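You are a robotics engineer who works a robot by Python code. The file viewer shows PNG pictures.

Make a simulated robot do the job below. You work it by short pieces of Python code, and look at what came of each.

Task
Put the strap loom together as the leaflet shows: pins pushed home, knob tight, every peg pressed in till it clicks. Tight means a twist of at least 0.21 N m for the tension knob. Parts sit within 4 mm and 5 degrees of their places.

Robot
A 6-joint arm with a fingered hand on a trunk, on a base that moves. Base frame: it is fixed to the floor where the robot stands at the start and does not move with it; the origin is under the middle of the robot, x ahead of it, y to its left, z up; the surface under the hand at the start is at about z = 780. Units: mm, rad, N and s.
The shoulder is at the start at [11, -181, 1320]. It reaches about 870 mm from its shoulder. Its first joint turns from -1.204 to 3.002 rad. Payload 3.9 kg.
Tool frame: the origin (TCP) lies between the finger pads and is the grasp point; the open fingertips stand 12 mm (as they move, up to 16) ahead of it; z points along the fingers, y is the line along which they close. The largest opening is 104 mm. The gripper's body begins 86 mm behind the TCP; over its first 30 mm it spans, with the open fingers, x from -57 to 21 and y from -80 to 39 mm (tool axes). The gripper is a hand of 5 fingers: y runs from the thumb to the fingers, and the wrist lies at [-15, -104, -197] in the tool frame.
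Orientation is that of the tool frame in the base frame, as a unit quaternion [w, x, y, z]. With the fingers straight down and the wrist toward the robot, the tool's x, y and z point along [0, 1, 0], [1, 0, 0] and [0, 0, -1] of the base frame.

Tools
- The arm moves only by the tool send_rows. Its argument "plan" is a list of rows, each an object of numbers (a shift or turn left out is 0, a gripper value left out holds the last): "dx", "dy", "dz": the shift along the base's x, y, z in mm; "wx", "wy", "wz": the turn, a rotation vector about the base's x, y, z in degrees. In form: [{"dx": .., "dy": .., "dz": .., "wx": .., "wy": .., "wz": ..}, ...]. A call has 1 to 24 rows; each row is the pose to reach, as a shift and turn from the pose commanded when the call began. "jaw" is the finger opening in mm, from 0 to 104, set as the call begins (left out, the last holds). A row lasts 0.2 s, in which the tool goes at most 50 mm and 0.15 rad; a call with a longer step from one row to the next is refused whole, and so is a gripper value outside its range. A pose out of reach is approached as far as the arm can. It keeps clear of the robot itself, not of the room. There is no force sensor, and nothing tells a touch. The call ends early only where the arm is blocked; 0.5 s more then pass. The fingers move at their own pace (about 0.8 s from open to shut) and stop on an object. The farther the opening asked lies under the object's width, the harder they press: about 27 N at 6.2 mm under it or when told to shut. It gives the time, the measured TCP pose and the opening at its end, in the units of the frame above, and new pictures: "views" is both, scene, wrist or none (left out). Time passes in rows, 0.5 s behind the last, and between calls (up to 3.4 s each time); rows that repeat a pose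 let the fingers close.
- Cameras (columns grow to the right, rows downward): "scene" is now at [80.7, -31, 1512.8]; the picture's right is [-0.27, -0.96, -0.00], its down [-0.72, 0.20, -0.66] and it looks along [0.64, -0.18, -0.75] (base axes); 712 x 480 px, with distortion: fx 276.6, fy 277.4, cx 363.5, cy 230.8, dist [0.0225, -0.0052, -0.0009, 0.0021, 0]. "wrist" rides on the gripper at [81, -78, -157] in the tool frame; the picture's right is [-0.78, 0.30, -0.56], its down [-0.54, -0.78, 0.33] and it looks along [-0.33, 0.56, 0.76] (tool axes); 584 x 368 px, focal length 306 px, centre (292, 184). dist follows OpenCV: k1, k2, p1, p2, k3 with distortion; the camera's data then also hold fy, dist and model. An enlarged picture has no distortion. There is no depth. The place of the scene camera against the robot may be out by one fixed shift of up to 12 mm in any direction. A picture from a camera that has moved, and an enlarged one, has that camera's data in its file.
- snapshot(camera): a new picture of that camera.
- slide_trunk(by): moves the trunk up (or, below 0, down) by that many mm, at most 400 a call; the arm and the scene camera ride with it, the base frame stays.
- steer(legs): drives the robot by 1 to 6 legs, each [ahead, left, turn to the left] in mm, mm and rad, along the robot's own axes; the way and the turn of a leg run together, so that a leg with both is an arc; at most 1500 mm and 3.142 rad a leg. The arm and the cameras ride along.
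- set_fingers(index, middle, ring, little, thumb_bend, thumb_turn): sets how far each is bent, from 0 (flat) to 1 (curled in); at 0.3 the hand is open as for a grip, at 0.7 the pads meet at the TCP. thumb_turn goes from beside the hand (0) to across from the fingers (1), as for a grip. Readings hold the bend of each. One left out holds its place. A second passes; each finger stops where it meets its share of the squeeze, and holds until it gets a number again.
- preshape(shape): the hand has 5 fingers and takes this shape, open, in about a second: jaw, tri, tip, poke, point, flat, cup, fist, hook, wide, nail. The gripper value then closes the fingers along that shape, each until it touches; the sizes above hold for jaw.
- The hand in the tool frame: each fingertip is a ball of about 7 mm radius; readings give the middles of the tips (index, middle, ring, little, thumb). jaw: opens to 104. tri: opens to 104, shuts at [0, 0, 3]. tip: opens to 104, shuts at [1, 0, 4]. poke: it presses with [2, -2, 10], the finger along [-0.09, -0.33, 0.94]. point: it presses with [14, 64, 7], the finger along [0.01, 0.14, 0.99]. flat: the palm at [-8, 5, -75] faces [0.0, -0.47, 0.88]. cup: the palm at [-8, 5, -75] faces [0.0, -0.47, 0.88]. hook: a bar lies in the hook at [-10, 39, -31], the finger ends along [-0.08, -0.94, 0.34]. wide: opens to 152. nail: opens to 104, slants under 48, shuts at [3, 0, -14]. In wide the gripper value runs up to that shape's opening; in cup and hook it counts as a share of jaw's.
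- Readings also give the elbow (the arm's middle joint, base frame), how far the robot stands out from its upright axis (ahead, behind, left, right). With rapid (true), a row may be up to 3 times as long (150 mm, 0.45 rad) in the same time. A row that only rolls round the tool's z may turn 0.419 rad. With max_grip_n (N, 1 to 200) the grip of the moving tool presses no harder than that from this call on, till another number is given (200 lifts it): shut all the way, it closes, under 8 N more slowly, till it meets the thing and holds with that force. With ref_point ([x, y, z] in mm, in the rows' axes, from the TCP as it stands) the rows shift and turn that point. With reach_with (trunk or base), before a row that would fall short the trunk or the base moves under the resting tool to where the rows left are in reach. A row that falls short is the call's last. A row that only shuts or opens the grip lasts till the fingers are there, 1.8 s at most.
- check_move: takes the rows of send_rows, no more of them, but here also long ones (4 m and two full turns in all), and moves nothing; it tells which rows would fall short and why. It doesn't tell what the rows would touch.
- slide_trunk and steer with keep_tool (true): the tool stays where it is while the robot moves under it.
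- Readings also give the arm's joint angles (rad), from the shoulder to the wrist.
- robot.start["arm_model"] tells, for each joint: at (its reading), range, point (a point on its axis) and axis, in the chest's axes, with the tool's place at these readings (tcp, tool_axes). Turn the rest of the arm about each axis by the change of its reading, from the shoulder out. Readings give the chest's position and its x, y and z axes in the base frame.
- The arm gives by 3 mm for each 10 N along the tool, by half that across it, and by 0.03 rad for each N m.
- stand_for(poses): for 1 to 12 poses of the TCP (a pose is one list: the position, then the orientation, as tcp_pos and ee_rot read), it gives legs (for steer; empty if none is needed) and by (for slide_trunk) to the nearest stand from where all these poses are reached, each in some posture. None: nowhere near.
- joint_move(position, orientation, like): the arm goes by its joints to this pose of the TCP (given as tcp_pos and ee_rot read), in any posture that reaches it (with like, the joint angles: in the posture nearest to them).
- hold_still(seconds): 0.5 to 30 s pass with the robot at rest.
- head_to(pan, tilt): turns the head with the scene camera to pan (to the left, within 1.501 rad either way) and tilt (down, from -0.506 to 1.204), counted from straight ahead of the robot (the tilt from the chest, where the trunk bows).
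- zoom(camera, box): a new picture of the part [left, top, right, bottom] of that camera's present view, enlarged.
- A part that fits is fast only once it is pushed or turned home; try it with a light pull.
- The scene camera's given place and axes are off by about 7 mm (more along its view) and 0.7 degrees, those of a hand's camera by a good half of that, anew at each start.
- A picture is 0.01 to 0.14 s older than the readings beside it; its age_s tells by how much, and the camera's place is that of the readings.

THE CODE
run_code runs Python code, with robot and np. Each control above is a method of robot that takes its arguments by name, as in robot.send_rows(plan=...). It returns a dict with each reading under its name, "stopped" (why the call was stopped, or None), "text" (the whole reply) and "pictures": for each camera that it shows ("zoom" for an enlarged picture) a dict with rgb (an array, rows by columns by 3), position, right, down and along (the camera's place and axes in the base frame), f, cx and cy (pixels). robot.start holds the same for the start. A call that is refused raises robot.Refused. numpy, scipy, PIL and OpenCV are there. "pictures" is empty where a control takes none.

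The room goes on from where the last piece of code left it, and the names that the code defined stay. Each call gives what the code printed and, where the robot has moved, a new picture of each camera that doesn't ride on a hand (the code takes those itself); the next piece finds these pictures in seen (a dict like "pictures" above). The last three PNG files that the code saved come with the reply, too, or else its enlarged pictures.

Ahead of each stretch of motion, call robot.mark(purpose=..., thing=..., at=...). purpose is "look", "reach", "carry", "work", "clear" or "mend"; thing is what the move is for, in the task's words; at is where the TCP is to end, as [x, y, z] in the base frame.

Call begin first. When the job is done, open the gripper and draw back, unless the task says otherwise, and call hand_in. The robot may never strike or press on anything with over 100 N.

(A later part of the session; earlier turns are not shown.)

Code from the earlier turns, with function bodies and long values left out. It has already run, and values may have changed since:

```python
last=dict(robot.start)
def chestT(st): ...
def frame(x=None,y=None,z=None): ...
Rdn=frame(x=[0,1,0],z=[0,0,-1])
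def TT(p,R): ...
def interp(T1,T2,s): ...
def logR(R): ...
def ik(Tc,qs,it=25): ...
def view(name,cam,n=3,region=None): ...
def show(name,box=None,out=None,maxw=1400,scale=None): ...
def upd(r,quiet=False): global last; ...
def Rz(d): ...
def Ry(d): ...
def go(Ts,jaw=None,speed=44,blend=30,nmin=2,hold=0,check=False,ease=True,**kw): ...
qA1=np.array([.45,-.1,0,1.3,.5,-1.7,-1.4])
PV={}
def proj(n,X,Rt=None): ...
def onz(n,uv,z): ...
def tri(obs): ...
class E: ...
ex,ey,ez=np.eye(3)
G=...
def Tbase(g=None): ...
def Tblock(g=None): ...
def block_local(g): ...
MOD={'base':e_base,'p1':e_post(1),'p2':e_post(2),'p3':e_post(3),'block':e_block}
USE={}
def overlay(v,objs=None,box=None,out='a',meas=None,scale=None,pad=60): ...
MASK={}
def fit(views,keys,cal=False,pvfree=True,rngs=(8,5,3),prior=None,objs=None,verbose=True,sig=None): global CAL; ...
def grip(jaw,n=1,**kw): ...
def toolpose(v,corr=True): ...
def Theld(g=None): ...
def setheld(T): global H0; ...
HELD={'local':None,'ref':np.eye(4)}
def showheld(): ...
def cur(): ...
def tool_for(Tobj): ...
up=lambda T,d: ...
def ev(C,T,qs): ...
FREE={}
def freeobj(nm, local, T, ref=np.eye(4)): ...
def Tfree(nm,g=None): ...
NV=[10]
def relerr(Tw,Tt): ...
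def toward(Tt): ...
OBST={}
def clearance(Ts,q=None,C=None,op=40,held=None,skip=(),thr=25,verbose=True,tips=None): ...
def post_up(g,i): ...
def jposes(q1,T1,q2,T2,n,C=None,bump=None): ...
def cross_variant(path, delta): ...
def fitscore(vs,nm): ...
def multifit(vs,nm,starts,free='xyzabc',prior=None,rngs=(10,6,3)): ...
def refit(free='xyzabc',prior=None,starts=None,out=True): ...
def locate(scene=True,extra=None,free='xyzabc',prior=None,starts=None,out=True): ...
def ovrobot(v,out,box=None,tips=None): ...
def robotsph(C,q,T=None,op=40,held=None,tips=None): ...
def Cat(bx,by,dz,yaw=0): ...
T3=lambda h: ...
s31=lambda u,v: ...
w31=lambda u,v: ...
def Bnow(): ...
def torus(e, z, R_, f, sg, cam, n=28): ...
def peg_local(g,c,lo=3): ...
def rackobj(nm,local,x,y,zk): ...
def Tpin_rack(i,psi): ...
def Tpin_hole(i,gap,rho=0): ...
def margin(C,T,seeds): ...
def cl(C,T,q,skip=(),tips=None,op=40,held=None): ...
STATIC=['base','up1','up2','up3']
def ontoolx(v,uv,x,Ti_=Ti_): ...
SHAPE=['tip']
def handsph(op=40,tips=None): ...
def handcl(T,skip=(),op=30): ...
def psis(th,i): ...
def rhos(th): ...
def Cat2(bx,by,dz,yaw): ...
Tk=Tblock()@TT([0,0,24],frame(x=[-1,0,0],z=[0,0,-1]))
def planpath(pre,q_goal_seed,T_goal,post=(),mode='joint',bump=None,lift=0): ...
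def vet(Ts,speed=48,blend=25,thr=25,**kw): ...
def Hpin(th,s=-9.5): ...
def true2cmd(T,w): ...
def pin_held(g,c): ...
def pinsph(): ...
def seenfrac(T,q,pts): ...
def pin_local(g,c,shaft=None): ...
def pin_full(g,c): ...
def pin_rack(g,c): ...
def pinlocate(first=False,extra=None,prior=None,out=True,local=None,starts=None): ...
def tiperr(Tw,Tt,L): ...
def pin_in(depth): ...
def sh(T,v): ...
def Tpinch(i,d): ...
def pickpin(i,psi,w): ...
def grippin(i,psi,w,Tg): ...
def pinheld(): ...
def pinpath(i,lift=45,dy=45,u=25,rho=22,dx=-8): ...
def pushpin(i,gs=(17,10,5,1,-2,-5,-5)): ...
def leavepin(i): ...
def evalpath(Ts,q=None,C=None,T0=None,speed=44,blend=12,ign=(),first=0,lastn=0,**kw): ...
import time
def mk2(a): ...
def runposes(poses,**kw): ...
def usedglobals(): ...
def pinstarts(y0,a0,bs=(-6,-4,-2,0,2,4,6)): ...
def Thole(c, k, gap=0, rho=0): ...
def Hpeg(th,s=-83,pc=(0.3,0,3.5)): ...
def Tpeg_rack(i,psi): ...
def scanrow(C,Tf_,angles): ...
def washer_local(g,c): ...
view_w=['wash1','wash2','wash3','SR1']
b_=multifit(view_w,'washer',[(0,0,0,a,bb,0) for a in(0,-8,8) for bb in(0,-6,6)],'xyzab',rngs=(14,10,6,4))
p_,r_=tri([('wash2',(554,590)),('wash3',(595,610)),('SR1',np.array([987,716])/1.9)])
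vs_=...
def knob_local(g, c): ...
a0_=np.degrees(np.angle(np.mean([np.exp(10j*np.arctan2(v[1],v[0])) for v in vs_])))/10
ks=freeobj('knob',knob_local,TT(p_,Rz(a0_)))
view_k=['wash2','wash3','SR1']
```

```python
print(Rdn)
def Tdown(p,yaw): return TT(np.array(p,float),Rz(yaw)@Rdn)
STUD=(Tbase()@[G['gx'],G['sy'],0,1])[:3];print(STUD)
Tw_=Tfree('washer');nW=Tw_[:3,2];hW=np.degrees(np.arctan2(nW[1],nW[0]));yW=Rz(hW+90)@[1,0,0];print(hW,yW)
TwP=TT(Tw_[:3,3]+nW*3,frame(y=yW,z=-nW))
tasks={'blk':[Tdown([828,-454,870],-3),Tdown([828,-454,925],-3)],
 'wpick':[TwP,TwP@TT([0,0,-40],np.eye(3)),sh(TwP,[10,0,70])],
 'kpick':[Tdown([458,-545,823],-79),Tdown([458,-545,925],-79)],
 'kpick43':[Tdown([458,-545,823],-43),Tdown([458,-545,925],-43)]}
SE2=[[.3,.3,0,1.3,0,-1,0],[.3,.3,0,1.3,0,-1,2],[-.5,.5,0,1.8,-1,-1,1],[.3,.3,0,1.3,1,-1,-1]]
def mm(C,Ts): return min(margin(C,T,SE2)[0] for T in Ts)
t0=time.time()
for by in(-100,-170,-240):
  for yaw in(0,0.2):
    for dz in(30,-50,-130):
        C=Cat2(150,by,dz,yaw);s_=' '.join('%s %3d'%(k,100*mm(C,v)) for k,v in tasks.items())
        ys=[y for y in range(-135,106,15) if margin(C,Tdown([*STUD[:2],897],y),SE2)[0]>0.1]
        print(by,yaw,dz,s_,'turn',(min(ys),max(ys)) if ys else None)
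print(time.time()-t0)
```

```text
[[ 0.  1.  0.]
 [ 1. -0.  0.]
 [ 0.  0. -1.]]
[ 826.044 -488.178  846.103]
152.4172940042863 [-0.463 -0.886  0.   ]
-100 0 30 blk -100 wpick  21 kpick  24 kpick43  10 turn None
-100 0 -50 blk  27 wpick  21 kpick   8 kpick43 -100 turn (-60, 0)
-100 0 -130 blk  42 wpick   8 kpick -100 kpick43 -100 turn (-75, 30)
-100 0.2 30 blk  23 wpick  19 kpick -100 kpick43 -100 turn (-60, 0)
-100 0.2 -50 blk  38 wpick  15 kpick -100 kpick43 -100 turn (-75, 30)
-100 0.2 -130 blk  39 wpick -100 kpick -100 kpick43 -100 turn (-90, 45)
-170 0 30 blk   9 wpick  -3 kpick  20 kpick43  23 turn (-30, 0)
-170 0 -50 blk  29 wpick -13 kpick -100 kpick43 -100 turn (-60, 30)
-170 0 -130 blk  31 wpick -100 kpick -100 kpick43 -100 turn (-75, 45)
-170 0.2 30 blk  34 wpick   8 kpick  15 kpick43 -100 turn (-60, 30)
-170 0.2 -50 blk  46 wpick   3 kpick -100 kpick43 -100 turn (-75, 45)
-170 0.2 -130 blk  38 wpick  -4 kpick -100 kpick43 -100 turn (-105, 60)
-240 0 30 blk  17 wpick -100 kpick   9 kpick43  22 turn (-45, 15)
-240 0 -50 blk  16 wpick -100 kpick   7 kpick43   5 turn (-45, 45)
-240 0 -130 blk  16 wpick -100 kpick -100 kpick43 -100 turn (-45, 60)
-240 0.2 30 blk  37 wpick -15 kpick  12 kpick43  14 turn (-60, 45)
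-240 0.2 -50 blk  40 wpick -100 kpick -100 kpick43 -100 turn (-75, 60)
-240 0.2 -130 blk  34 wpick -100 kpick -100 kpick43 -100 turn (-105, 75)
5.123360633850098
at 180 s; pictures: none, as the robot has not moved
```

```python
for bx,by,yaw in((150,-110,0.1),(150,-140,0.12),(135,-130,0.2),(150,-110,0.15),(135,-160,0.25)):
    for dz in(30,-10,-50,-130):
        C=Cat2(bx,by,dz,yaw);s_=' '.join('%s %3d'%(k,100*mm(C,v)) for k,v in tasks.items())
        ys=[y for y in range(-135,106,15) if margin(C,Tdown([*STUD[:2],897],y),SE2)[0]>0.1]
        print(bx,by,yaw,dz,s_,'turn',(min(ys),max(ys)) if ys else None)
Hh=np.linalg.inv(Hpeg(0));angs=list(range(-150,181,30));print('        ',' '.join('%5d'%a for a in angs))
for by,dz in((-120,30),(-120,-50),(-120,-130),(0,-50)):
    C=Cat2(150,by,dz,0.12);print(by,dz)
    for i in(5,9,0,4): print('pick',i,'  ',scanrow(C,lambda a:up(Tpeg_rack(i,a)@Hh,15),angs))
    for h_ in((1,0),(1,2),(2,3),(3,0),(0,0)): print('ins',h_,scanrow(C,lambda a:Thole(*h_,10,a)@Hh,angs))
```

```text
150 -110 0.1 30 blk  13 wpick  24 kpick  19 kpick43 -100 turn (-45, 0)
150 -110 0.1 -10 blk  27 wpick  25 kpick   0 kpick43 -100 turn (-60, 15)
150 -110 0.1 -50 blk  36 wpick  24 kpick -100 kpick43 -100 turn (-60, 15)
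150 -110 0.1 -130 blk  43 wpick   2 kpick -100 kpick43 -100 turn (-90, 45)
150 -140 0.12 30 blk  23 wpick  14 kpick  19 kpick43 -100 turn (-45, 15)
150 -140 0.12 -10 blk  33 wpick  13 kpick  11 kpick43 -100 turn (-60, 15)
150 -140 0.12 -50 blk  40 wpick  11 kpick -100 kpick43 -100 turn (-75, 30)
150 -140 0.12 -130 blk  41 wpick   4 kpick -100 kpick43 -100 turn (-90, 45)
135 -130 0.2 30 blk  20 wpick  23 kpick  12 kpick43 -100 turn (-45, 0)
135 -130 0.2 -10 blk  30 wpick  24 kpick -100 kpick43 -100 turn (-60, 15)
135 -130 0.2 -50 blk  37 wpick  17 kpick -100 kpick43 -100 turn (-75, 30)
135 -130 0.2 -130 blk  42 wpick -100 kpick -100 kpick43 -100 turn (-90, 45)
150 -110 0.15 30 blk  20 wpick  24 kpick  11 kpick43 -100 turn (-45, 0)
150 -110 0.15 -10 blk  31 wpick  29 kpick -100 kpick43 -100 turn (-60, 15)
150 -110 0.15 -50 blk  38 wpick  20 kpick -100 kpick43 -100 turn (-75, 30)
150 -110 0.15 -130 blk  43 wpick -100 kpick -100 kpick43 -100 turn (-90, 45)
135 -160 0.25 30 blk  29 wpick  16 kpick  14 kpick43 -100 turn (-60, 15)
135 -160 0.25 -10 blk  37 wpick  15 kpick -100 kpick43 -100 turn (-60, 30)
135 -160 0.25 -50 blk  42 wpick  14 kpick -100 kpick43 -100 turn (-75, 30)
135 -160 0.25 -130 blk  41 wpick -100 kpick -100 kpick43 -100 turn (-90, 60)
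          -150  -120   -90   -60   -30     0    30    60    90   120   150   180
-120 30
pick 5    -3 -8  7 -5 24 +0 24 +5 31+10 35+12  0+12   .     .     .     .   -3 -9
pick 9    29 +0 14 +1   .     .   12+21 24+18  9+15   .     .     .     .   17 -2
pick 0     2 -8 13 -4 35 +0 35 +6 37+10 27+12   .     .     .     .     .    1 -8
pick 4    37 -1 29 +2 17 +5 17+14 25+17 27+15  0+12   .     .     .     .   19 -2
ins (1, 0) 17+26   .     .     .     .     .   -12-19 -16-15 -18 -9 -12 -1  2 +7  5+18
ins (1, 2)   .     .     .     .   -6-24 -16-21   .     .     .     .   -6 +4 10+10
ins (2, 3)   .     .    1-28   .     .     .     .     .     .    7 +1 28 +6 22+11
ins (3, 0)  6+28   .     .     .   10-24 23-21 19-16 18 -9 10 -2 10 +5   .   20+24
ins (0, 0)   .     .     .     .     .   23-21 21-16 16 -8 11 +1   .   18+20 17+25
-120 -50
pick 5    -10 -9  3 -5  6 +1  7 +6 15+12 25+15  7 -1   .     .     .     .   -7-10
pick 9      .     .     .     .     .   11 -6 15+18   .     .     .     .     .  
pick 0    -1 -8 11 -4 18 +1 18 +7 26+11 25+14  2 +1   .     .     .     .    0 -9
pick 4    19 +1   .     .     .    7 -5 22+18   .     .     .     .     .    0 -1
ins (1, 0)  8+24   .     .     .   -4-24 -14-22   .     .     .   -20 -1 -4 +5 12+12
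ins (1, 2) 14+15  0+29   .     .     .     .     .     .     .     .   -13 +3  2 +7
ins (2, 3) 12+13   .   13-27  8-24  2-21 -13-18   .     .     .    4 +0 26 +5 29 +8
ins (3, 0)   .     .     .   11-26 22-22 22-18 12-13   .    6 -1 25 +4 23+11   .  
ins (0, 0)   .     .    1-28 22-25 30-22 29-18 24-12 10 -5 17 +1 25 +7   .   15+27
-120 -130
pick 5    -16-10  0 -6   .     .     .    7+18 33 -4   .     .     .     .     .  
pick 9      .     .     .     .     .     .    7 -9   .     .     .     .     .  
pick 0    -4 -9  9 -5  1 +2   .    5+14 26 -3 28 -2   .     .     .     .     .  
pick 4      .     .     .     .     .    8 -8 27 -5   .     .     .     .     .  
ins (1, 0) 12+17   .     .     .     .     .     .     .     .     .   -13 +3  3 +8
ins (1, 2)  0 +9  4+19   .   -7-27   .     .     .     .     .     .     .   -6 +5
ins (2, 3) 20 +8 16-27 28-24 16-22 -6-20   .     .     .     .    1 +0 13 +5 15 +7
ins (3, 0)   .     .     .     .     .     .     .     .    4 -1 32 +4 28 +9  5+20
ins (0, 0)   .     .     .    8-23 12-19  6-15   .    0 -3 28 +2 33 +6  5+16   .  
0 -50
pick 5    15 -3  9 +1   .     .     .   18 -5 12+17   .     .     .     .     .  
pick 9      .     .     .     .     .   15+19   .     .     .     .    0 +5   .  
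pick 0    17 -3 21 +1   .     .   14 -4 26+17   .     .     .     .     .     .  
pick 4      .     .     .     .   14+20  9+15   .     .     .     .     .   19 +3
ins (1, 0) 10+27   .     .    3-26 14-23  5-20 -2-15 -6 -9  0 -3 17 +2 31 +8 12+16
ins (1, 2)  1+24   .    4-28   .     .     .     .     .     .   16 +1 34 +6 23+11
ins (2, 3)   .   12-27  6-24  2-22  4-18 13-14 10 -9  5 -5  6 +0 27 +5 29 +8  9+13
ins (3, 0)   .     .    2-28 25-25 31-21 28-17 14-10  4 -4 15 +2 25 +8   .   13+26
ins (0, 0)   .     .     .     .   22-22 24-17 19-11 17 -3 15 +4   .   24+24 15+26
at 180 s; pictures: none, as the robot has not moved
```

```python
SHAPE[0]='jaw'
Tkb=Tblock();print(Tkb.round(2))
Tk2=Tk@TT([12,0,0],np.eye(3));Tkpre=up(Tk2,45)
C30=Cat2(144.0,26.3,30,0.2);C30[:3,3]+=chestT(last)[:3,3]-Cat2(144.0,26.3,-25,0.2)[:3,3]
Tc0=up(cur(),55);qc=ik(np.linalg.inv(C30)@Tc0,last['joint angles'],60)[0]
print(ev(C30,Tk2,qA1));print(ev(C30,Tkpre,qA1));print(ev(C30,up(Tk2,75),qA1))
clearance([Tc0],q=qc,C=C30,op=104,thr=40)
def jpath2(Ta,qa,Tb,qseed,C,lift=0,n=14,bump=None):
    qb,e=ik(np.linalg.inv(C)@Tb,qseed,80);assert e<1,(qb,e)
    return [up(p[0],lift*4*s_*(1-s_)) for p,s_ in zip(jposes(qa,Ta,qb,Tb,n,C=C,bump=bump),np.linspace(0,1,n+1)[1:])]
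for lift in(0,30,60):
    path=jpath2(Tc0,qc,Tkpre,qA1,C30,lift)
    print(lift,evalpath(path,q=qc,C=C30,T0=Tc0,speed=48,op=80),np.array([p[:3,3] for p in path]).round(0)[::3].tolist())
path=[interp(Tc0,Tdown([640,-210,930],10),s_) for s_ in(.25,.5,.75,1)]+[interp(Tdown([640,-210,930],10),Tkpre,s_) for s_ in(.25,.5,.75,1)]
print(evalpath(path,q=qc,C=C30,T0=Tc0,speed=48,op=80))
```

```text
[[  0.91  -0.42   0.   517.09]
 [  0.42   0.91   0.   -54.3 ]
 [  0.     0.     1.   780.44]
 [  0.     0.     0.     1.  ]]
[0.07, 0.07, 1.66, 0.72, -1.83, -1.66] e0 sv0.49 elbow [ 250. -161. 1022.] fore [ 548. -101. 1039.] wrist [ 564. -148. 1002.]
[0.06, 0.08, 1.81, 0.77, -1.94, -1.55] e0 sv0.42 elbow [ 250. -167. 1023.] fore [ 542. -104. 1084.] wrist [ 563. -148. 1047.]
[0.07, 0.1, 1.9, 0.82, -2.0, -1.47] e0 sv0.38 elbow [ 254. -171. 1023.] fore [ 537. -106. 1114.] wrist [ 564. -148. 1077.]
ikerr 0.0 q end [ 0.51  0.43  1.01  0.08 -1.29  1.79] min [ 0.51  0.43  1.01  0.08 -1.29  1.79] max [ 0.51  0.43  1.01  0.08 -1.29  1.79] 
  close: {('hand', 'beam'): (25, 0)}
0 {'n': 29, 'err': np.float64(0.1), 'sv': np.float64(0.39), 'dq': np.float64(0.13), 'cl': 2, 'who': (('hand', 'block'), (2, 22)), 'q1min': np.float64(0.08), 'qend': array([ 0.064,  0.082,  0.   ,  1.812,  0.771, -1.935, -1.551])} [[754.0, -326.0, 869.0], [688.0, -238.0, 843.0], [617.0, -174.0, 835.0], [560.0, -126.0, 836.0], [518.0, -78.0, 844.0]]
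30 {'n': 29, 'err': np.float64(0.1), 'sv': np.float64(0.4), 'dq': np.float64(0.13), 'cl': 19, 'who': (('hand', 'block'), (19, 22)), 'q1min': np.float64(0.08), 'qend': array([ 0.064,  0.082,  0.   ,  1.812,  0.771, -1.935, -1.551])} [[754.0, -326.0, 877.0], [688.0, -238.0, 868.0], [617.0, -174.0, 865.0], [560.0, -126.0, 860.0], [518.0, -78.0, 852.0]]
60 {'n': 29, 'err': np.float64(0.1), 'sv': np.float64(0.4), 'dq': np.float64(0.13), 'cl': 22, 'who': (('hand', 'post2'), (22, 3)), 'q1min': np.float64(0.08), 'qend': array([ 0.064,  0.082,  0.   ,  1.813,  0.771, -1.935, -1.551])} [[754.0, -326.0, 885.0], [688.0, -238.0, 892.0], [617.0, -174.0, 895.0], [560.0, -126.0, 885.0], [518.0, -78.0, 860.0]]
{'n': 28, 'err': np.float64(0.0), 'sv': np.float64(0.37), 'dq': np.float64(0.14), 'cl': 29, 'who': (('hand', 'beam'), (29, 0)), 'q1min': np.float64(0.08), 'qend': array([ 0.064,  0.081,  0.   ,  1.812,  0.771, -1.936, -1.551])}
at 180 s; pictures: none, as the robot has not moved
```

```python
robot.mark(purpose='reach',thing='block',at=[float(v) for v in Tk2[:3,3]])
upd(robot.slide_trunk(by=55))
upd(robot.preshape(shape='jaw'))
Tc=cur();Tm=Tdown([640,-210,915],10)
path=[interp(Tc,Tm,s_) for s_ in(.25,.5,.75,1)]+[interp(Tm,Tkpre,s_) for s_ in(.25,.5,.75,1)]
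ok,wv=vet(path,op=80,speed=48)
if ok and min([v[0] for v in wv.values()]+[99])>15:
    go(path,jaw=62,speed=48,max_grip_n=200)
    NV[0]+=1;w=f'W{NV[0]}';view(w,'wrist',3);USE[w]=STATIC+['block'];fit([w],[],rngs=(10,6,3));overlay(w,box=(0,0,1752,1104),out='a')
    print((np.linalg.inv(Tk2)@toolpose(w)).round(2))
```

```text
t 181.5 tcp [773.7, -359.6, 881.8] rot [-0.185, 0.967, -0.048, 0.169] open 35.2 q [0.513, 0.424, 0.0, 1.018, 0.07, -1.302, 1.796] stopped None
t 182.4 tcp [773.5, -361.1, 880.8] rot [-0.185, 0.967, -0.048, 0.169] open 98.1 q [0.513, 0.424, 0.0, 1.019, 0.07, -1.304, 1.796] stopped None
ikerr 0.1 q end [ 0.07  0.08  1.81  0.77 -1.94 -1.55] min [-0.1   0.08  1.04  0.08 -1.94 -1.55] max [ 0.49  0.44  1.99  0.91 -1.2   1.75] 
  close: {}
 rows 28 sv 0.39 dq 0.14 would fall short: row 12 (row 12: the arm would meet the robot's body; short by 25.0 mm and 4.503 rad; another posture of the arm reaches the last pose; with reach_with the robot looks for a place from which the rows are
at 182 s; pictures: scene
```

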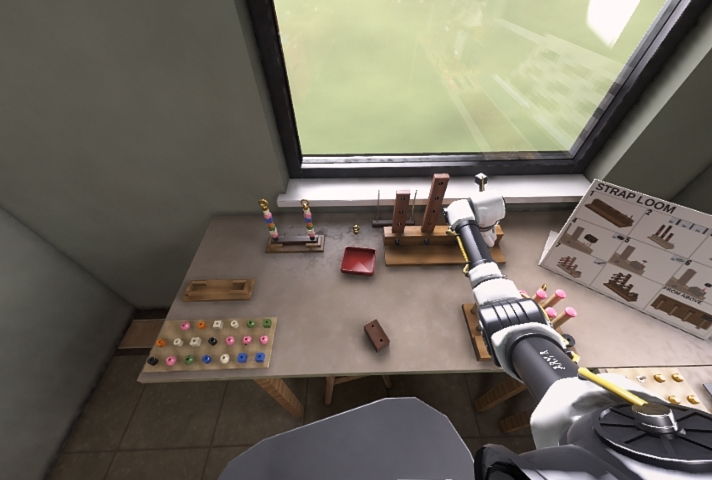

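```python
def torows(poses,ref):
    rows=[];prev=np.zeros(3)
    for T in poses:
        d=T[:3,3]-ref[:3,3];r=logR(T[:3,:3]@ref[:3,:3].T);n=np.linalg.norm(r)
        if n>1e-6:
            r2=r*(1-2*np.pi/n)
            if np.linalg.norm(r2-prev)<np.linalg.norm(r-prev): r=r2
        prev=r;r=np.degrees(r)
        rows.append(dict(dx=float(d[0]),dy=float(d[1]),dz=float(d[2]),wx=float(r[0]),wy=float(r[1]),wz=float(r[2])))
    return rows
ok,wv=vet(path,op=80,speed=48)
if ok and min([v[0] for v in wv.values()]+[99])>15:
    go(path,jaw=62,speed=48,max_grip_n=200)
    NV[0]+=1;w=f'W{NV[0]}';view(w,'wrist',3);USE[w]=STATIC+['block'];fit([w],[],rngs=(10,6,3));overlay(w,box=(0,0,1752,1104),out='a')
    print((np.linalg.inv(Tk2)@toolpose(w)).round(2))
```

```text
ikerr 0.1 q end [ 0.07  0.08  1.81  0.77 -1.94 -1.55] min [-0.1   0.08  1.04  0.08 -1.94 -1.55] max [ 0.49  0.44  1.99  0.91 -1.2   1.75] 
  close: {}
 rows 28 sv 0.39 dq 0.14 every row is in reach
t 189.9 tcp [506.1, -59.0, 849.8] rot [-0.001, -0.214, 0.977, 0.002] open 61.4 q [0.072, 0.075, 0.0, 1.808, 0.764, -1.944, -1.546] stopped None
  off target [-1.52 -0.72  0.58] [ 0.23  0.32 -0.1 ]

  W75 66 med 0.69 in 0.71 [ 1.132 -0.396 -0.189 -0.05  -0.12  -0.084]
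a box (0, 0, 1752, 1104) scale 0.799
[[  1.    -0.     0.     0.62]
 [  0.     1.     0.    -1.07]
 [ -0.    -0.     1.   -45.39]
 [  0.     0.     0.     1.  ]]
at 190 s; pictures: scene, a.png
```

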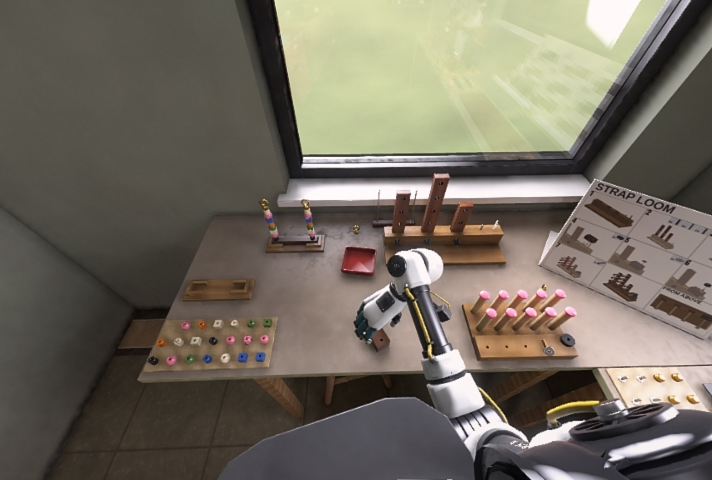

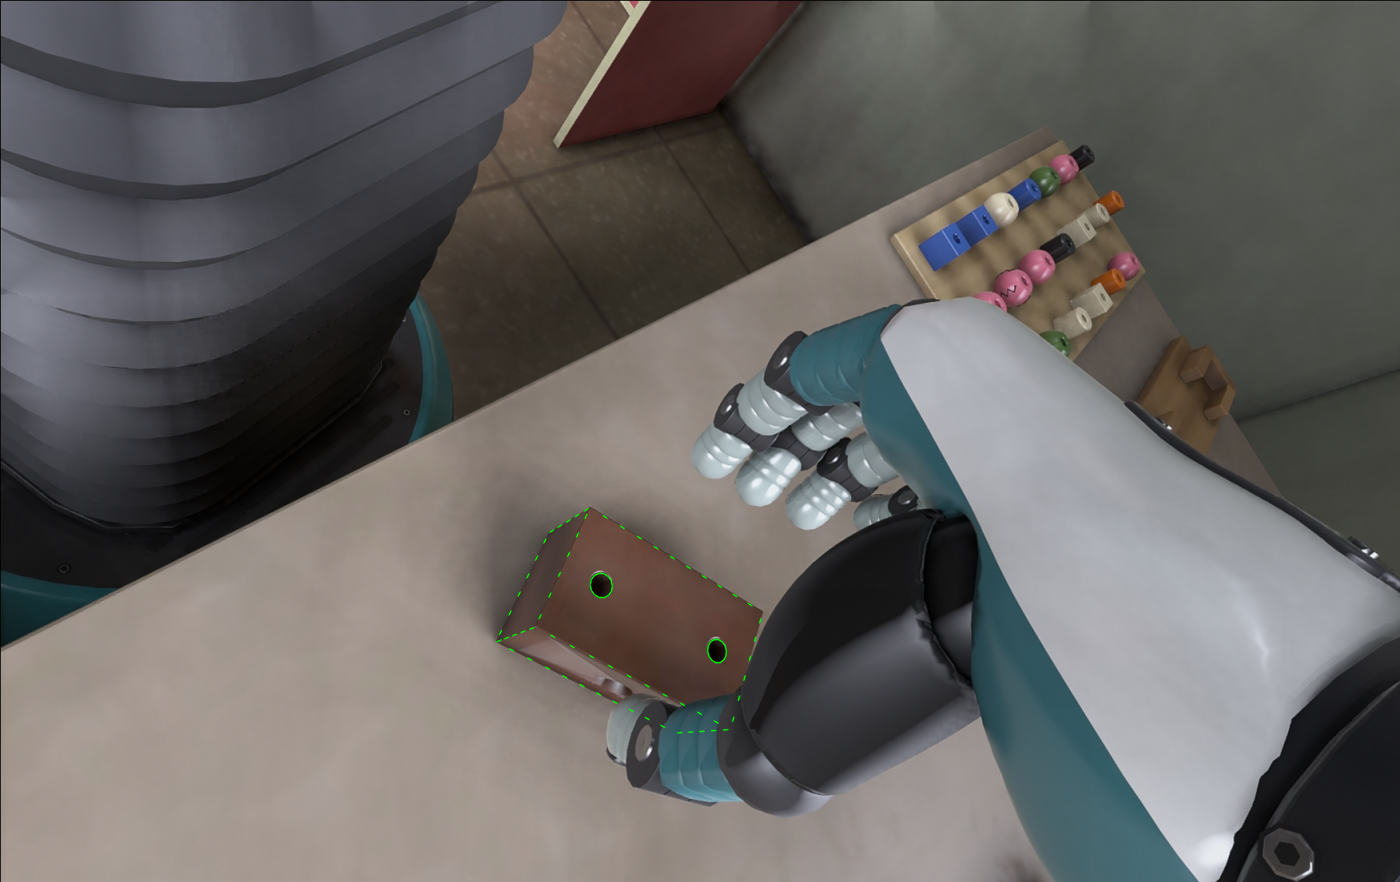

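```python
view(w+'z','wrist',6,(195,200,325,315));PV[w+'z']=PV[w].copy()
G.update(kpx=0.,kpz=15.8,kpr=6.2)
def block_full(g,c=None):
    e=block_local(g);e.circ([g['kpx'],-g['kW']/2,g['kpz']],ex,ez,g['kpr'],-ey,24);return e
ks=freeobj('blockT',block_full,Tblock());USE[w+'z']=['blockT']
fit([w+'z'],[ks[0],ks[1],ks[5]],rngs=(8,5,3),pvfree=False);overlay(w+'z',out='a');show(w+'z',box=(230,400,520,580),out='b',scale=4)
```

```text
blockT_x=-0.03(0.05) blockT_y=0.18(0.04) blockT_c=0.50(0.08)
  W75z 73 med 1.07 in 0.48 [ 1.132 -0.396 -0.189 -0.05  -0.12  -0.084]
a box (17, 14, 781, 688) scale 1.484
at 190 s; pictures: a.png, b.png
```

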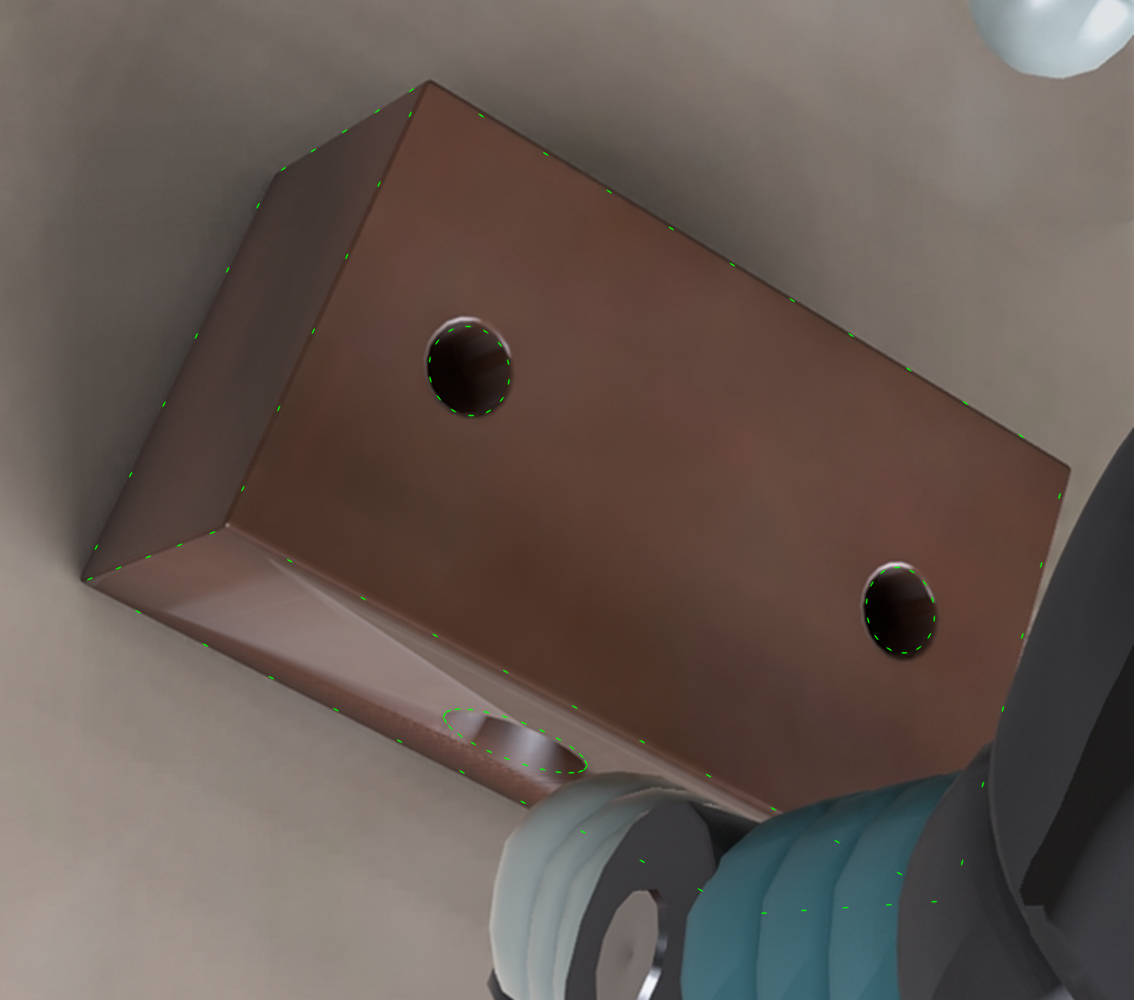

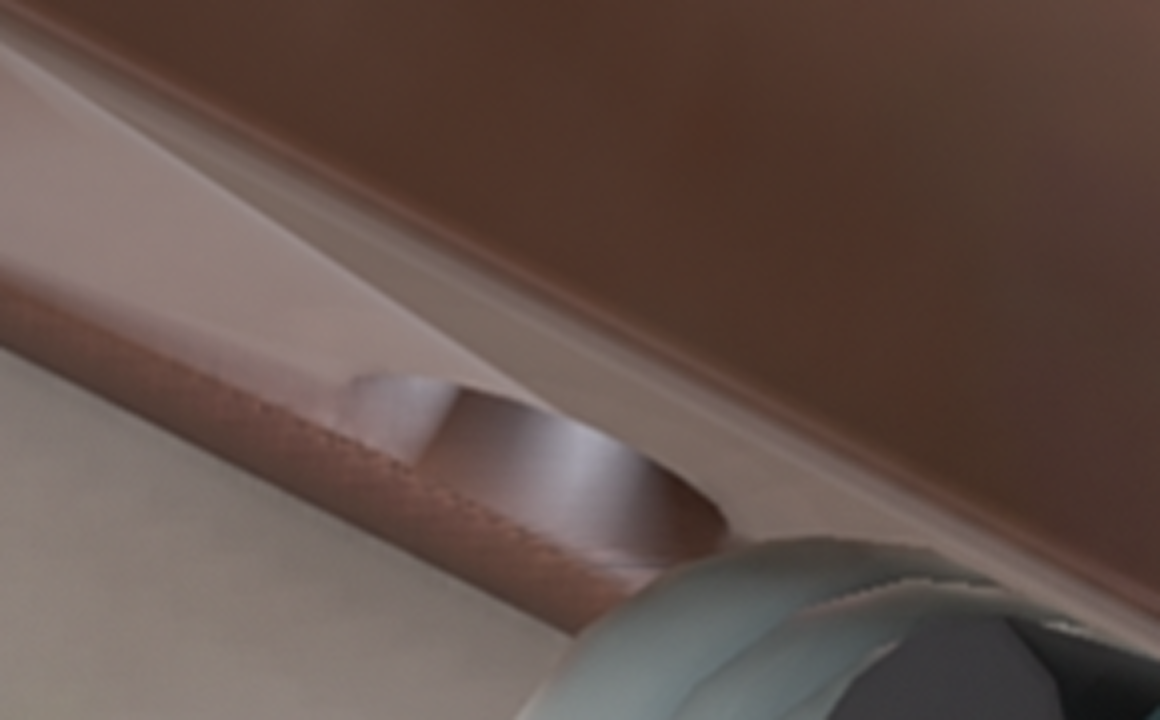

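```python
fit([w+'z'],[ks[0],ks[1],ks[5],'kh1','kh2','kr1','kr2','kL','kW'],rngs=(5,4,3),pvfree=False)
Tbk=Tfree('blockT');Tk2=TT((Tbk@[-12,0,24,1])[:3],Tbk[:3,:3]@frame(x=[-1,0,0],z=[0,0,-1]));print(Tk2.round(2))
go(true2cmd(Tk2,w),speed=20)
NV[0]+=1;w=f'W{NV[0]}';view(w,'wrist',3);USE[w]=['blockT'];fit([w],[],rngs=(10,6,3));print((np.linalg.inv(Tk2)@toolpose(w)).round(2))
e=(np.linalg.inv(Tk2)@toolpose(w))[:3,3]
if np.abs(e).max()<2.5:
    grip(0)
    HELD['local']=block_full;HELD['ref']=TT([0,0,-16],np.eye(3));setheld(np.linalg.inv(toolpose(w))@Tbk@TT([0,0,16],np.eye(3)))
    Tw=locate(scene=False,extra=[]);print(Tw.round(3));overlay(HELD['w'],out='a')
```

```text
blockT_x=0.08(0.19) blockT_y=0.17(0.04) blockT_c=0.06(0.09) kh1=-21.82(0.21) kh2=22.20(0.24) kr1=3.72(0.06) kr2=3.67(0.10) kL=69.36(0.39) kW=39.86(0.08)
  W75z 75 med 0.34 in 0.77 [ 1.132 -0.396 -0.189 -0.05  -0.12  -0.084]
[[ -0.91  -0.42   0.   506.2 ]
 [ -0.42   0.91   0.   -59.16]
 [  0.     0.    -1.   804.44]
 [  0.     0.     0.     1.  ]]
t 191.1 tcp [506.1, -56.8, 804.0] rot [0.001, -0.218, 0.976, 0.002] open 61.4 q [0.072, 0.056, 0.0, 1.656, 0.71, -1.838, -1.667] stopped None
  off target [ 0.98 -0.28 -0.93] [ 0.3  -0.16  0.3 ]

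  W76 58 med 0.30 in 0.86 [ 0.169 -0.122  0.091 -0.004 -0.024 -0.004]
[[ 1.    0.01 -0.    0.16]
 [-0.01  1.    0.    0.18]
 [ 0.   -0.    1.    0.65]
 [ 0.    0.    0.    1.  ]]
t 192.7 tcp [506.1, -57.0, 804.2] rot [0.001, -0.218, 0.976, 0.002] open 34.7 q [0.072, 0.056, 0.0, 1.658, 0.71, -1.838, -1.667] stopped None
[[5.9, 23.9, 4.1], [-11.1, 23.2, 4.1], [-27.7, 22.5, 0.0], [-42.8, 21.4, -12.2], [1.3, -25.3, 4.1]] [0.57, 0.57, 0.58, 0.6, 0.56, 1.0]
score 41
fW77_x=-0.08(0.44) fW77_y=-0.15(0.52) fW77_z=-1.22(0.71) fW77_a=-0.41(0.36) fW77_b=0.43(0.27) fW77_c=-1.90(0.24)
  W77 48 med 0.20 in 0.92 [ 0. -0. -0. -0.  0. -0.]
held at [-12.04   -0.435   8.617] axes x [-0.999 -0.039  0.011] z [-0.012  0.011 -1.   ]
[[  0.921  -0.39    0.003 516.841]
 [  0.39    0.921   0.01  -54.41 ]
 [ -0.007  -0.008   1.    779.396]
 [  0.      0.      0.      1.   ]]
a box (632, 519, 1128, 981) scale 2.165
at 193 s; pictures: scene, a.png
```

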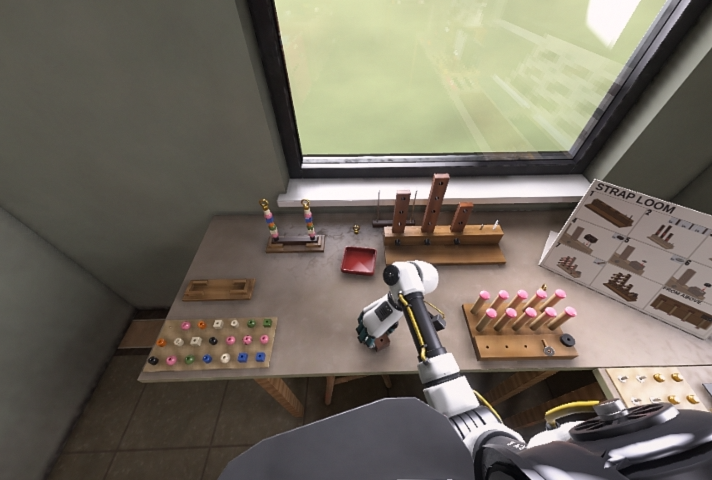

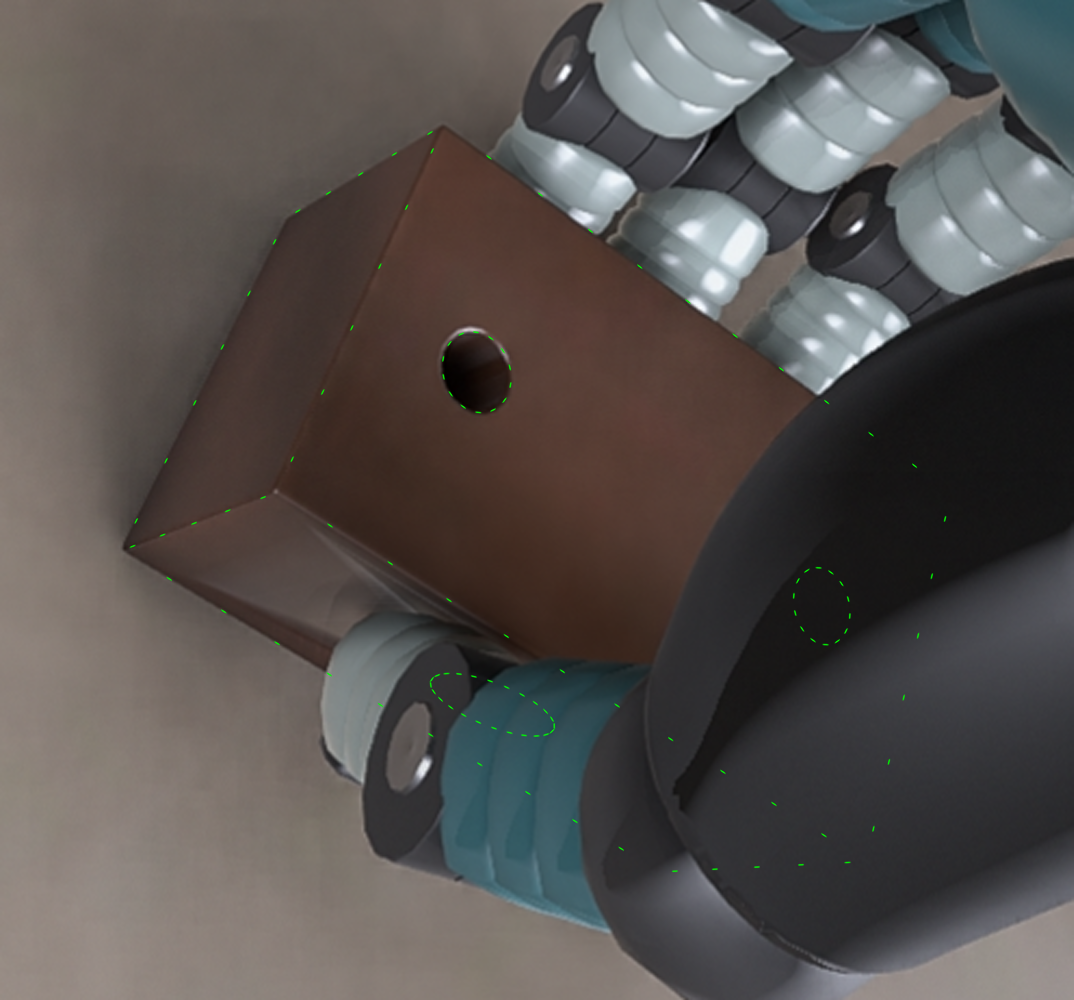

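```python
nm=HELD['nm'];G.update({k:0. for k in FREE[nm][2]});fit([HELD['w']],[k for k in FREE[nm][2] if k[-1] in 'xyc'],rngs=(8,5,3),pvfree=False)
Tw=Tfree(nm);setheld(np.linalg.inv(toolpose(HELD['w']))@Tw@np.linalg.inv(HELD['ref']));showheld()
OBST.pop('block',None)
def Tblk(h=0): return Tbase()@TT([G['gx'],(G['gy']+G['sy'])/2,h],Rz(-90))
Hh=Theld()@HELD['ref'];hb=np.array([[*(Hh@[x,y,z,1])[:3],8] for x in(-27,-9,9,27) for y in(-12,12) for z in(8,24)])
B1=Bnow();B2=TT([150,-140,0],Rz(np.degrees(0.12)))
Tp2=sh(tool_for(Tblk(62)),[-112,0,0]);Tp1=B1@np.linalg.inv(B2)@Tp2;print(Tp1.round(2))
Tc=cur();T1=up(Tc,35);path=[T1]+[up(interp(T1,Tp1,s_),15*4*s_*(1-s_)) for s_ in(.2,.4,.6,.8,1)]
ok,wv=vet(path,op=35,held=hb,speed=47,blend=20)
for s_ in(.25,.5,.75,1): print(handcl(interp(B1,B2,s_)@np.linalg.inv(B1)@Tp1,op=35),end=' ')
if ok:
    robot.mark(purpose='carry',thing='block',at=[float(v) for v in tool_for(Tblk())[:3,3]])
    go(path,speed=47,blend=20)
    upd(robot.steer(legs=[[-20.6,-165.1,-0.081]]));print(last['robot x, y, heading'],last['opening'])
```

```text
fW77_x=-0.49(0.07) fW77_y=-0.84(0.11) fW77_c=-2.20(0.20)
  W77 48 med 0.31 in 0.92 [ 0. -0. -0. -0.  0. -0.]
held at [-11.63   -1.123   7.391] axes x [-0.999 -0.044  0.004] z [-0.004  0.004 -1.   ]
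[[  -0.07    1.      0.    733.19]
 [   1.      0.07   -0.   -243.51]
 [  -0.      0.     -1.    931.45]
 [   0.      0.      0.      1.  ]]
ikerr 0.0 q end [ 0.26  0.4   1.6   0.31 -1.22  0.15] min [ 0.05  0.07  1.6   0.31 -1.88 -1.63] max [ 0.26  0.47  1.86  0.95 -1.22  0.15] 
  close: {('held', 'table'): (15, 0)}
 rows 17 sv 0.42 dq 0.13 every row is in reach
(47, 'post2') (47, 'post3') (51, 'post3') (78, 'stud') t 196.6 tcp [733.7, -243.0, 931.1] rot [0.001, 0.683, 0.73, 0.001] open 30.8 q [0.26, 0.394, 0.0, 1.616, 0.3, -1.23, 0.152] stopped None
  off target [ 0.57 -0.32  0.95] [ 0.18  0.18 -0.12]
t 198.9 tcp [714.6, -454.2, 931.3] rot [0.001, 0.714, 0.7, 0.0] open 30.8 q [0.262, 0.394, 0.0, 1.614, 0.298, -1.232, 0.15] stopped None
[152.7, -138.9, 0.115] 30.8
at 199 s; pictures: scene
```

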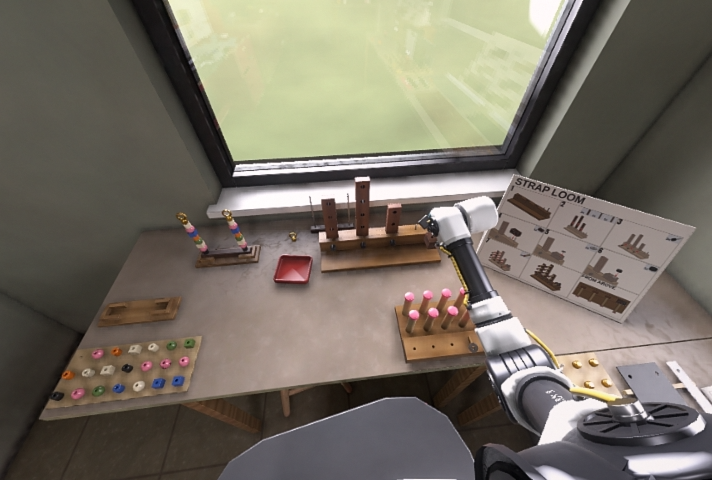

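```python
Tw=locate(scene=False);print(last['fingertips']);overlay(HELD['w'],box=(0,0,1752,1104),out='a')
Tt=toward(Tblk(55));vet([Tt],op=35,held=hb,speed=30)
```

```text
score 37
fW78_x=0.80(0.23) fW78_y=1.37(0.38) fW78_z=-1.19(0.64) fW78_a=-0.68(0.33) fW78_b=1.32(0.29) fW78_c=1.09(0.25)
  W78 246 med 0.38 in 0.81 [ 0.419 -0.064  0.062  0.045 -0.08  -0.034]
held at [-12.482  -0.318   8.668] axes x [-0.999 -0.025  0.027] z [-0.027  0.016 -1.   ]
[[5.9, 23.4, 4.4], [-11.1, 23.2, 4.1], [-27.1, 24.1, 0.3], [-43.3, 19.7, -12.1], [-0.8, -24.5, 3.1]]
a box (0, 0, 1752, 1104) scale 0.799
ikerr 0.0 q end [ 0.69  0.27  0.96  0.19 -1.   -0.02] min [ 0.3   0.27  0.96  0.19 -1.21 -0.02] max [ 0.69  0.38  1.55  0.3  -1.    0.12] 
  close: {('hand', 'stud'): (25, 3), ('held', 'stud'): (7, 3)}
 rows 5 sv 0.39 dq 0.19 every row is in reach
at 199 s; pictures: scene, a.png
```

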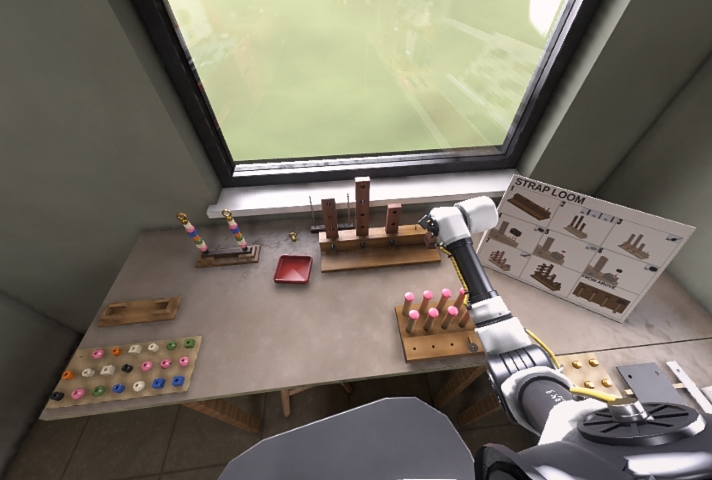

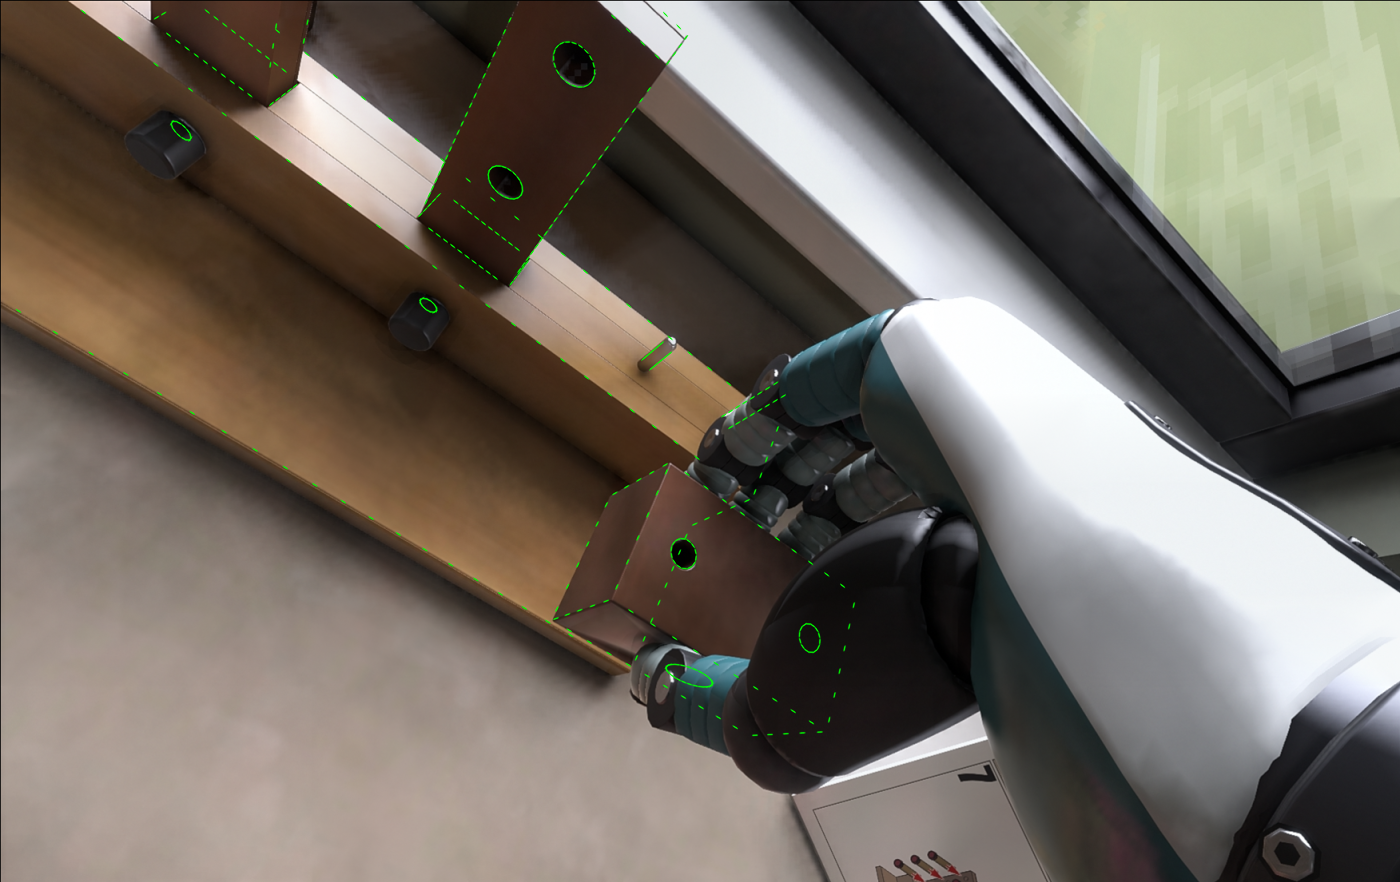

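```python
def e_stud(g,cam):
    T=Tbase(g) if Tbase.__code__.co_argcount else Tbase();c=T[:3,:3].T@(cam-T[:3,3]);e=E()
    e.cyl([g['sx'],g['sy'],3],[g['sx'],g['sy'],g['sh']-3],g['sr'],c,16);e.cyl([g['gx'],g['gy'],2],[g['gx'],g['gy'],g['gh']-5],g['gr'],c,10);return e.out(T)
MOD['stud']=e_stud;G['sx']=22.0
sv_=['W66','W67','W68','W69','W64','W70','SP','W75']
for v in sv_: USE[v]=[o for o in USE[v] if o!='stud']+['stud']
fit(sv_,['sx','sy','gx','gy','sr','gr'],rngs=(5,4,3),pvfree=False,objs=['stud'])
overlay('W66',['stud'],out='a')
go([up(interp(cur(),Tt,0.7),4),Tt],speed=30)
Tw=locate(scene=True);relerr(Tw,Tblk(55));overlay(HELD['s'],out='b');overlay(HELD['w'],box=(300,200,1300,1104),out='c')
```

```text
sx=22.58(0.37) sy=-172.76(0.60) gx=21.79(0.18) gy=-128.29(0.22) sr=2.87(0.07) gr=2.60(0.03)
  W66 31 med 0.15 in 1.00 [ 0.378  0.53   0.068 -0.01  -0.118 -0.023]
  W67 27 med 0.78 in 0.52 [ 0.004 -0.265 -0.065  0.055 -0.034 -0.048]
  W68 16 med 1.05 in 0.50 [ 0.011 -0.351  0.358 -0.085 -0.001  0.04 ]
  W69 15 med 1.51 in 0.47 [ 0.074 -0.224  0.294 -0.06  -0.03  -0.021]
  W64 23 med 0.24 in 1.00 [-0.353  0.204  0.089 -0.009 -0.016 -0.005]
  W70 20 med 0.08 in 1.00 [ 0.488 -0.801 -0.006 -0.041 -0.106 -0.058]
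  SP 6 med 0.32 in 1.00 [ 0.2   -0.337 -0.151 -0.03  -0.012 -0.031]
a box (628, 0, 860, 314) scale 3.185
t 200.9 tcp [827.5, -453.9, 924.9] rot [0.014, 0.719, 0.695, -0.004] open 30.7 q [0.679, 0.271, 0.0, 0.983, 0.187, -1.016, -0.005] stopped None
  off target [ 0.76  0.19 -0.52] [-0.01  0.1  -0.08]
score 38
fW79_x=-0.15(0.24) fW79_y=-0.41(0.37) fW79_z=0.16(0.65) fW79_a=0.14(0.34) fW79_b=-0.09(0.29) fW79_c=-0.44(0.25)
  W79 240 med 0.56 in 0.72 [-0.414 -0.021  0.151  0.051 -0.046 -0.068]
  S79 491 med 0.28 in 0.89 [ 0.071 -0.005 -0.223 -0.029 -0.017 -0.012]
held at [-12.321  -0.316   8.638] axes x [-0.999 -0.032  0.024] z [-0.025  0.014 -1.   ]
error in base axes [-0.07  0.64 -0.45] deg [-0.14 -0.   -0.49]
b box (32, 0, 880, 524) scale 1.651
c box (300, 200, 1300, 1104) scale 1.106
at 201 s; pictures: scene, a.png, b.png, c.png
```

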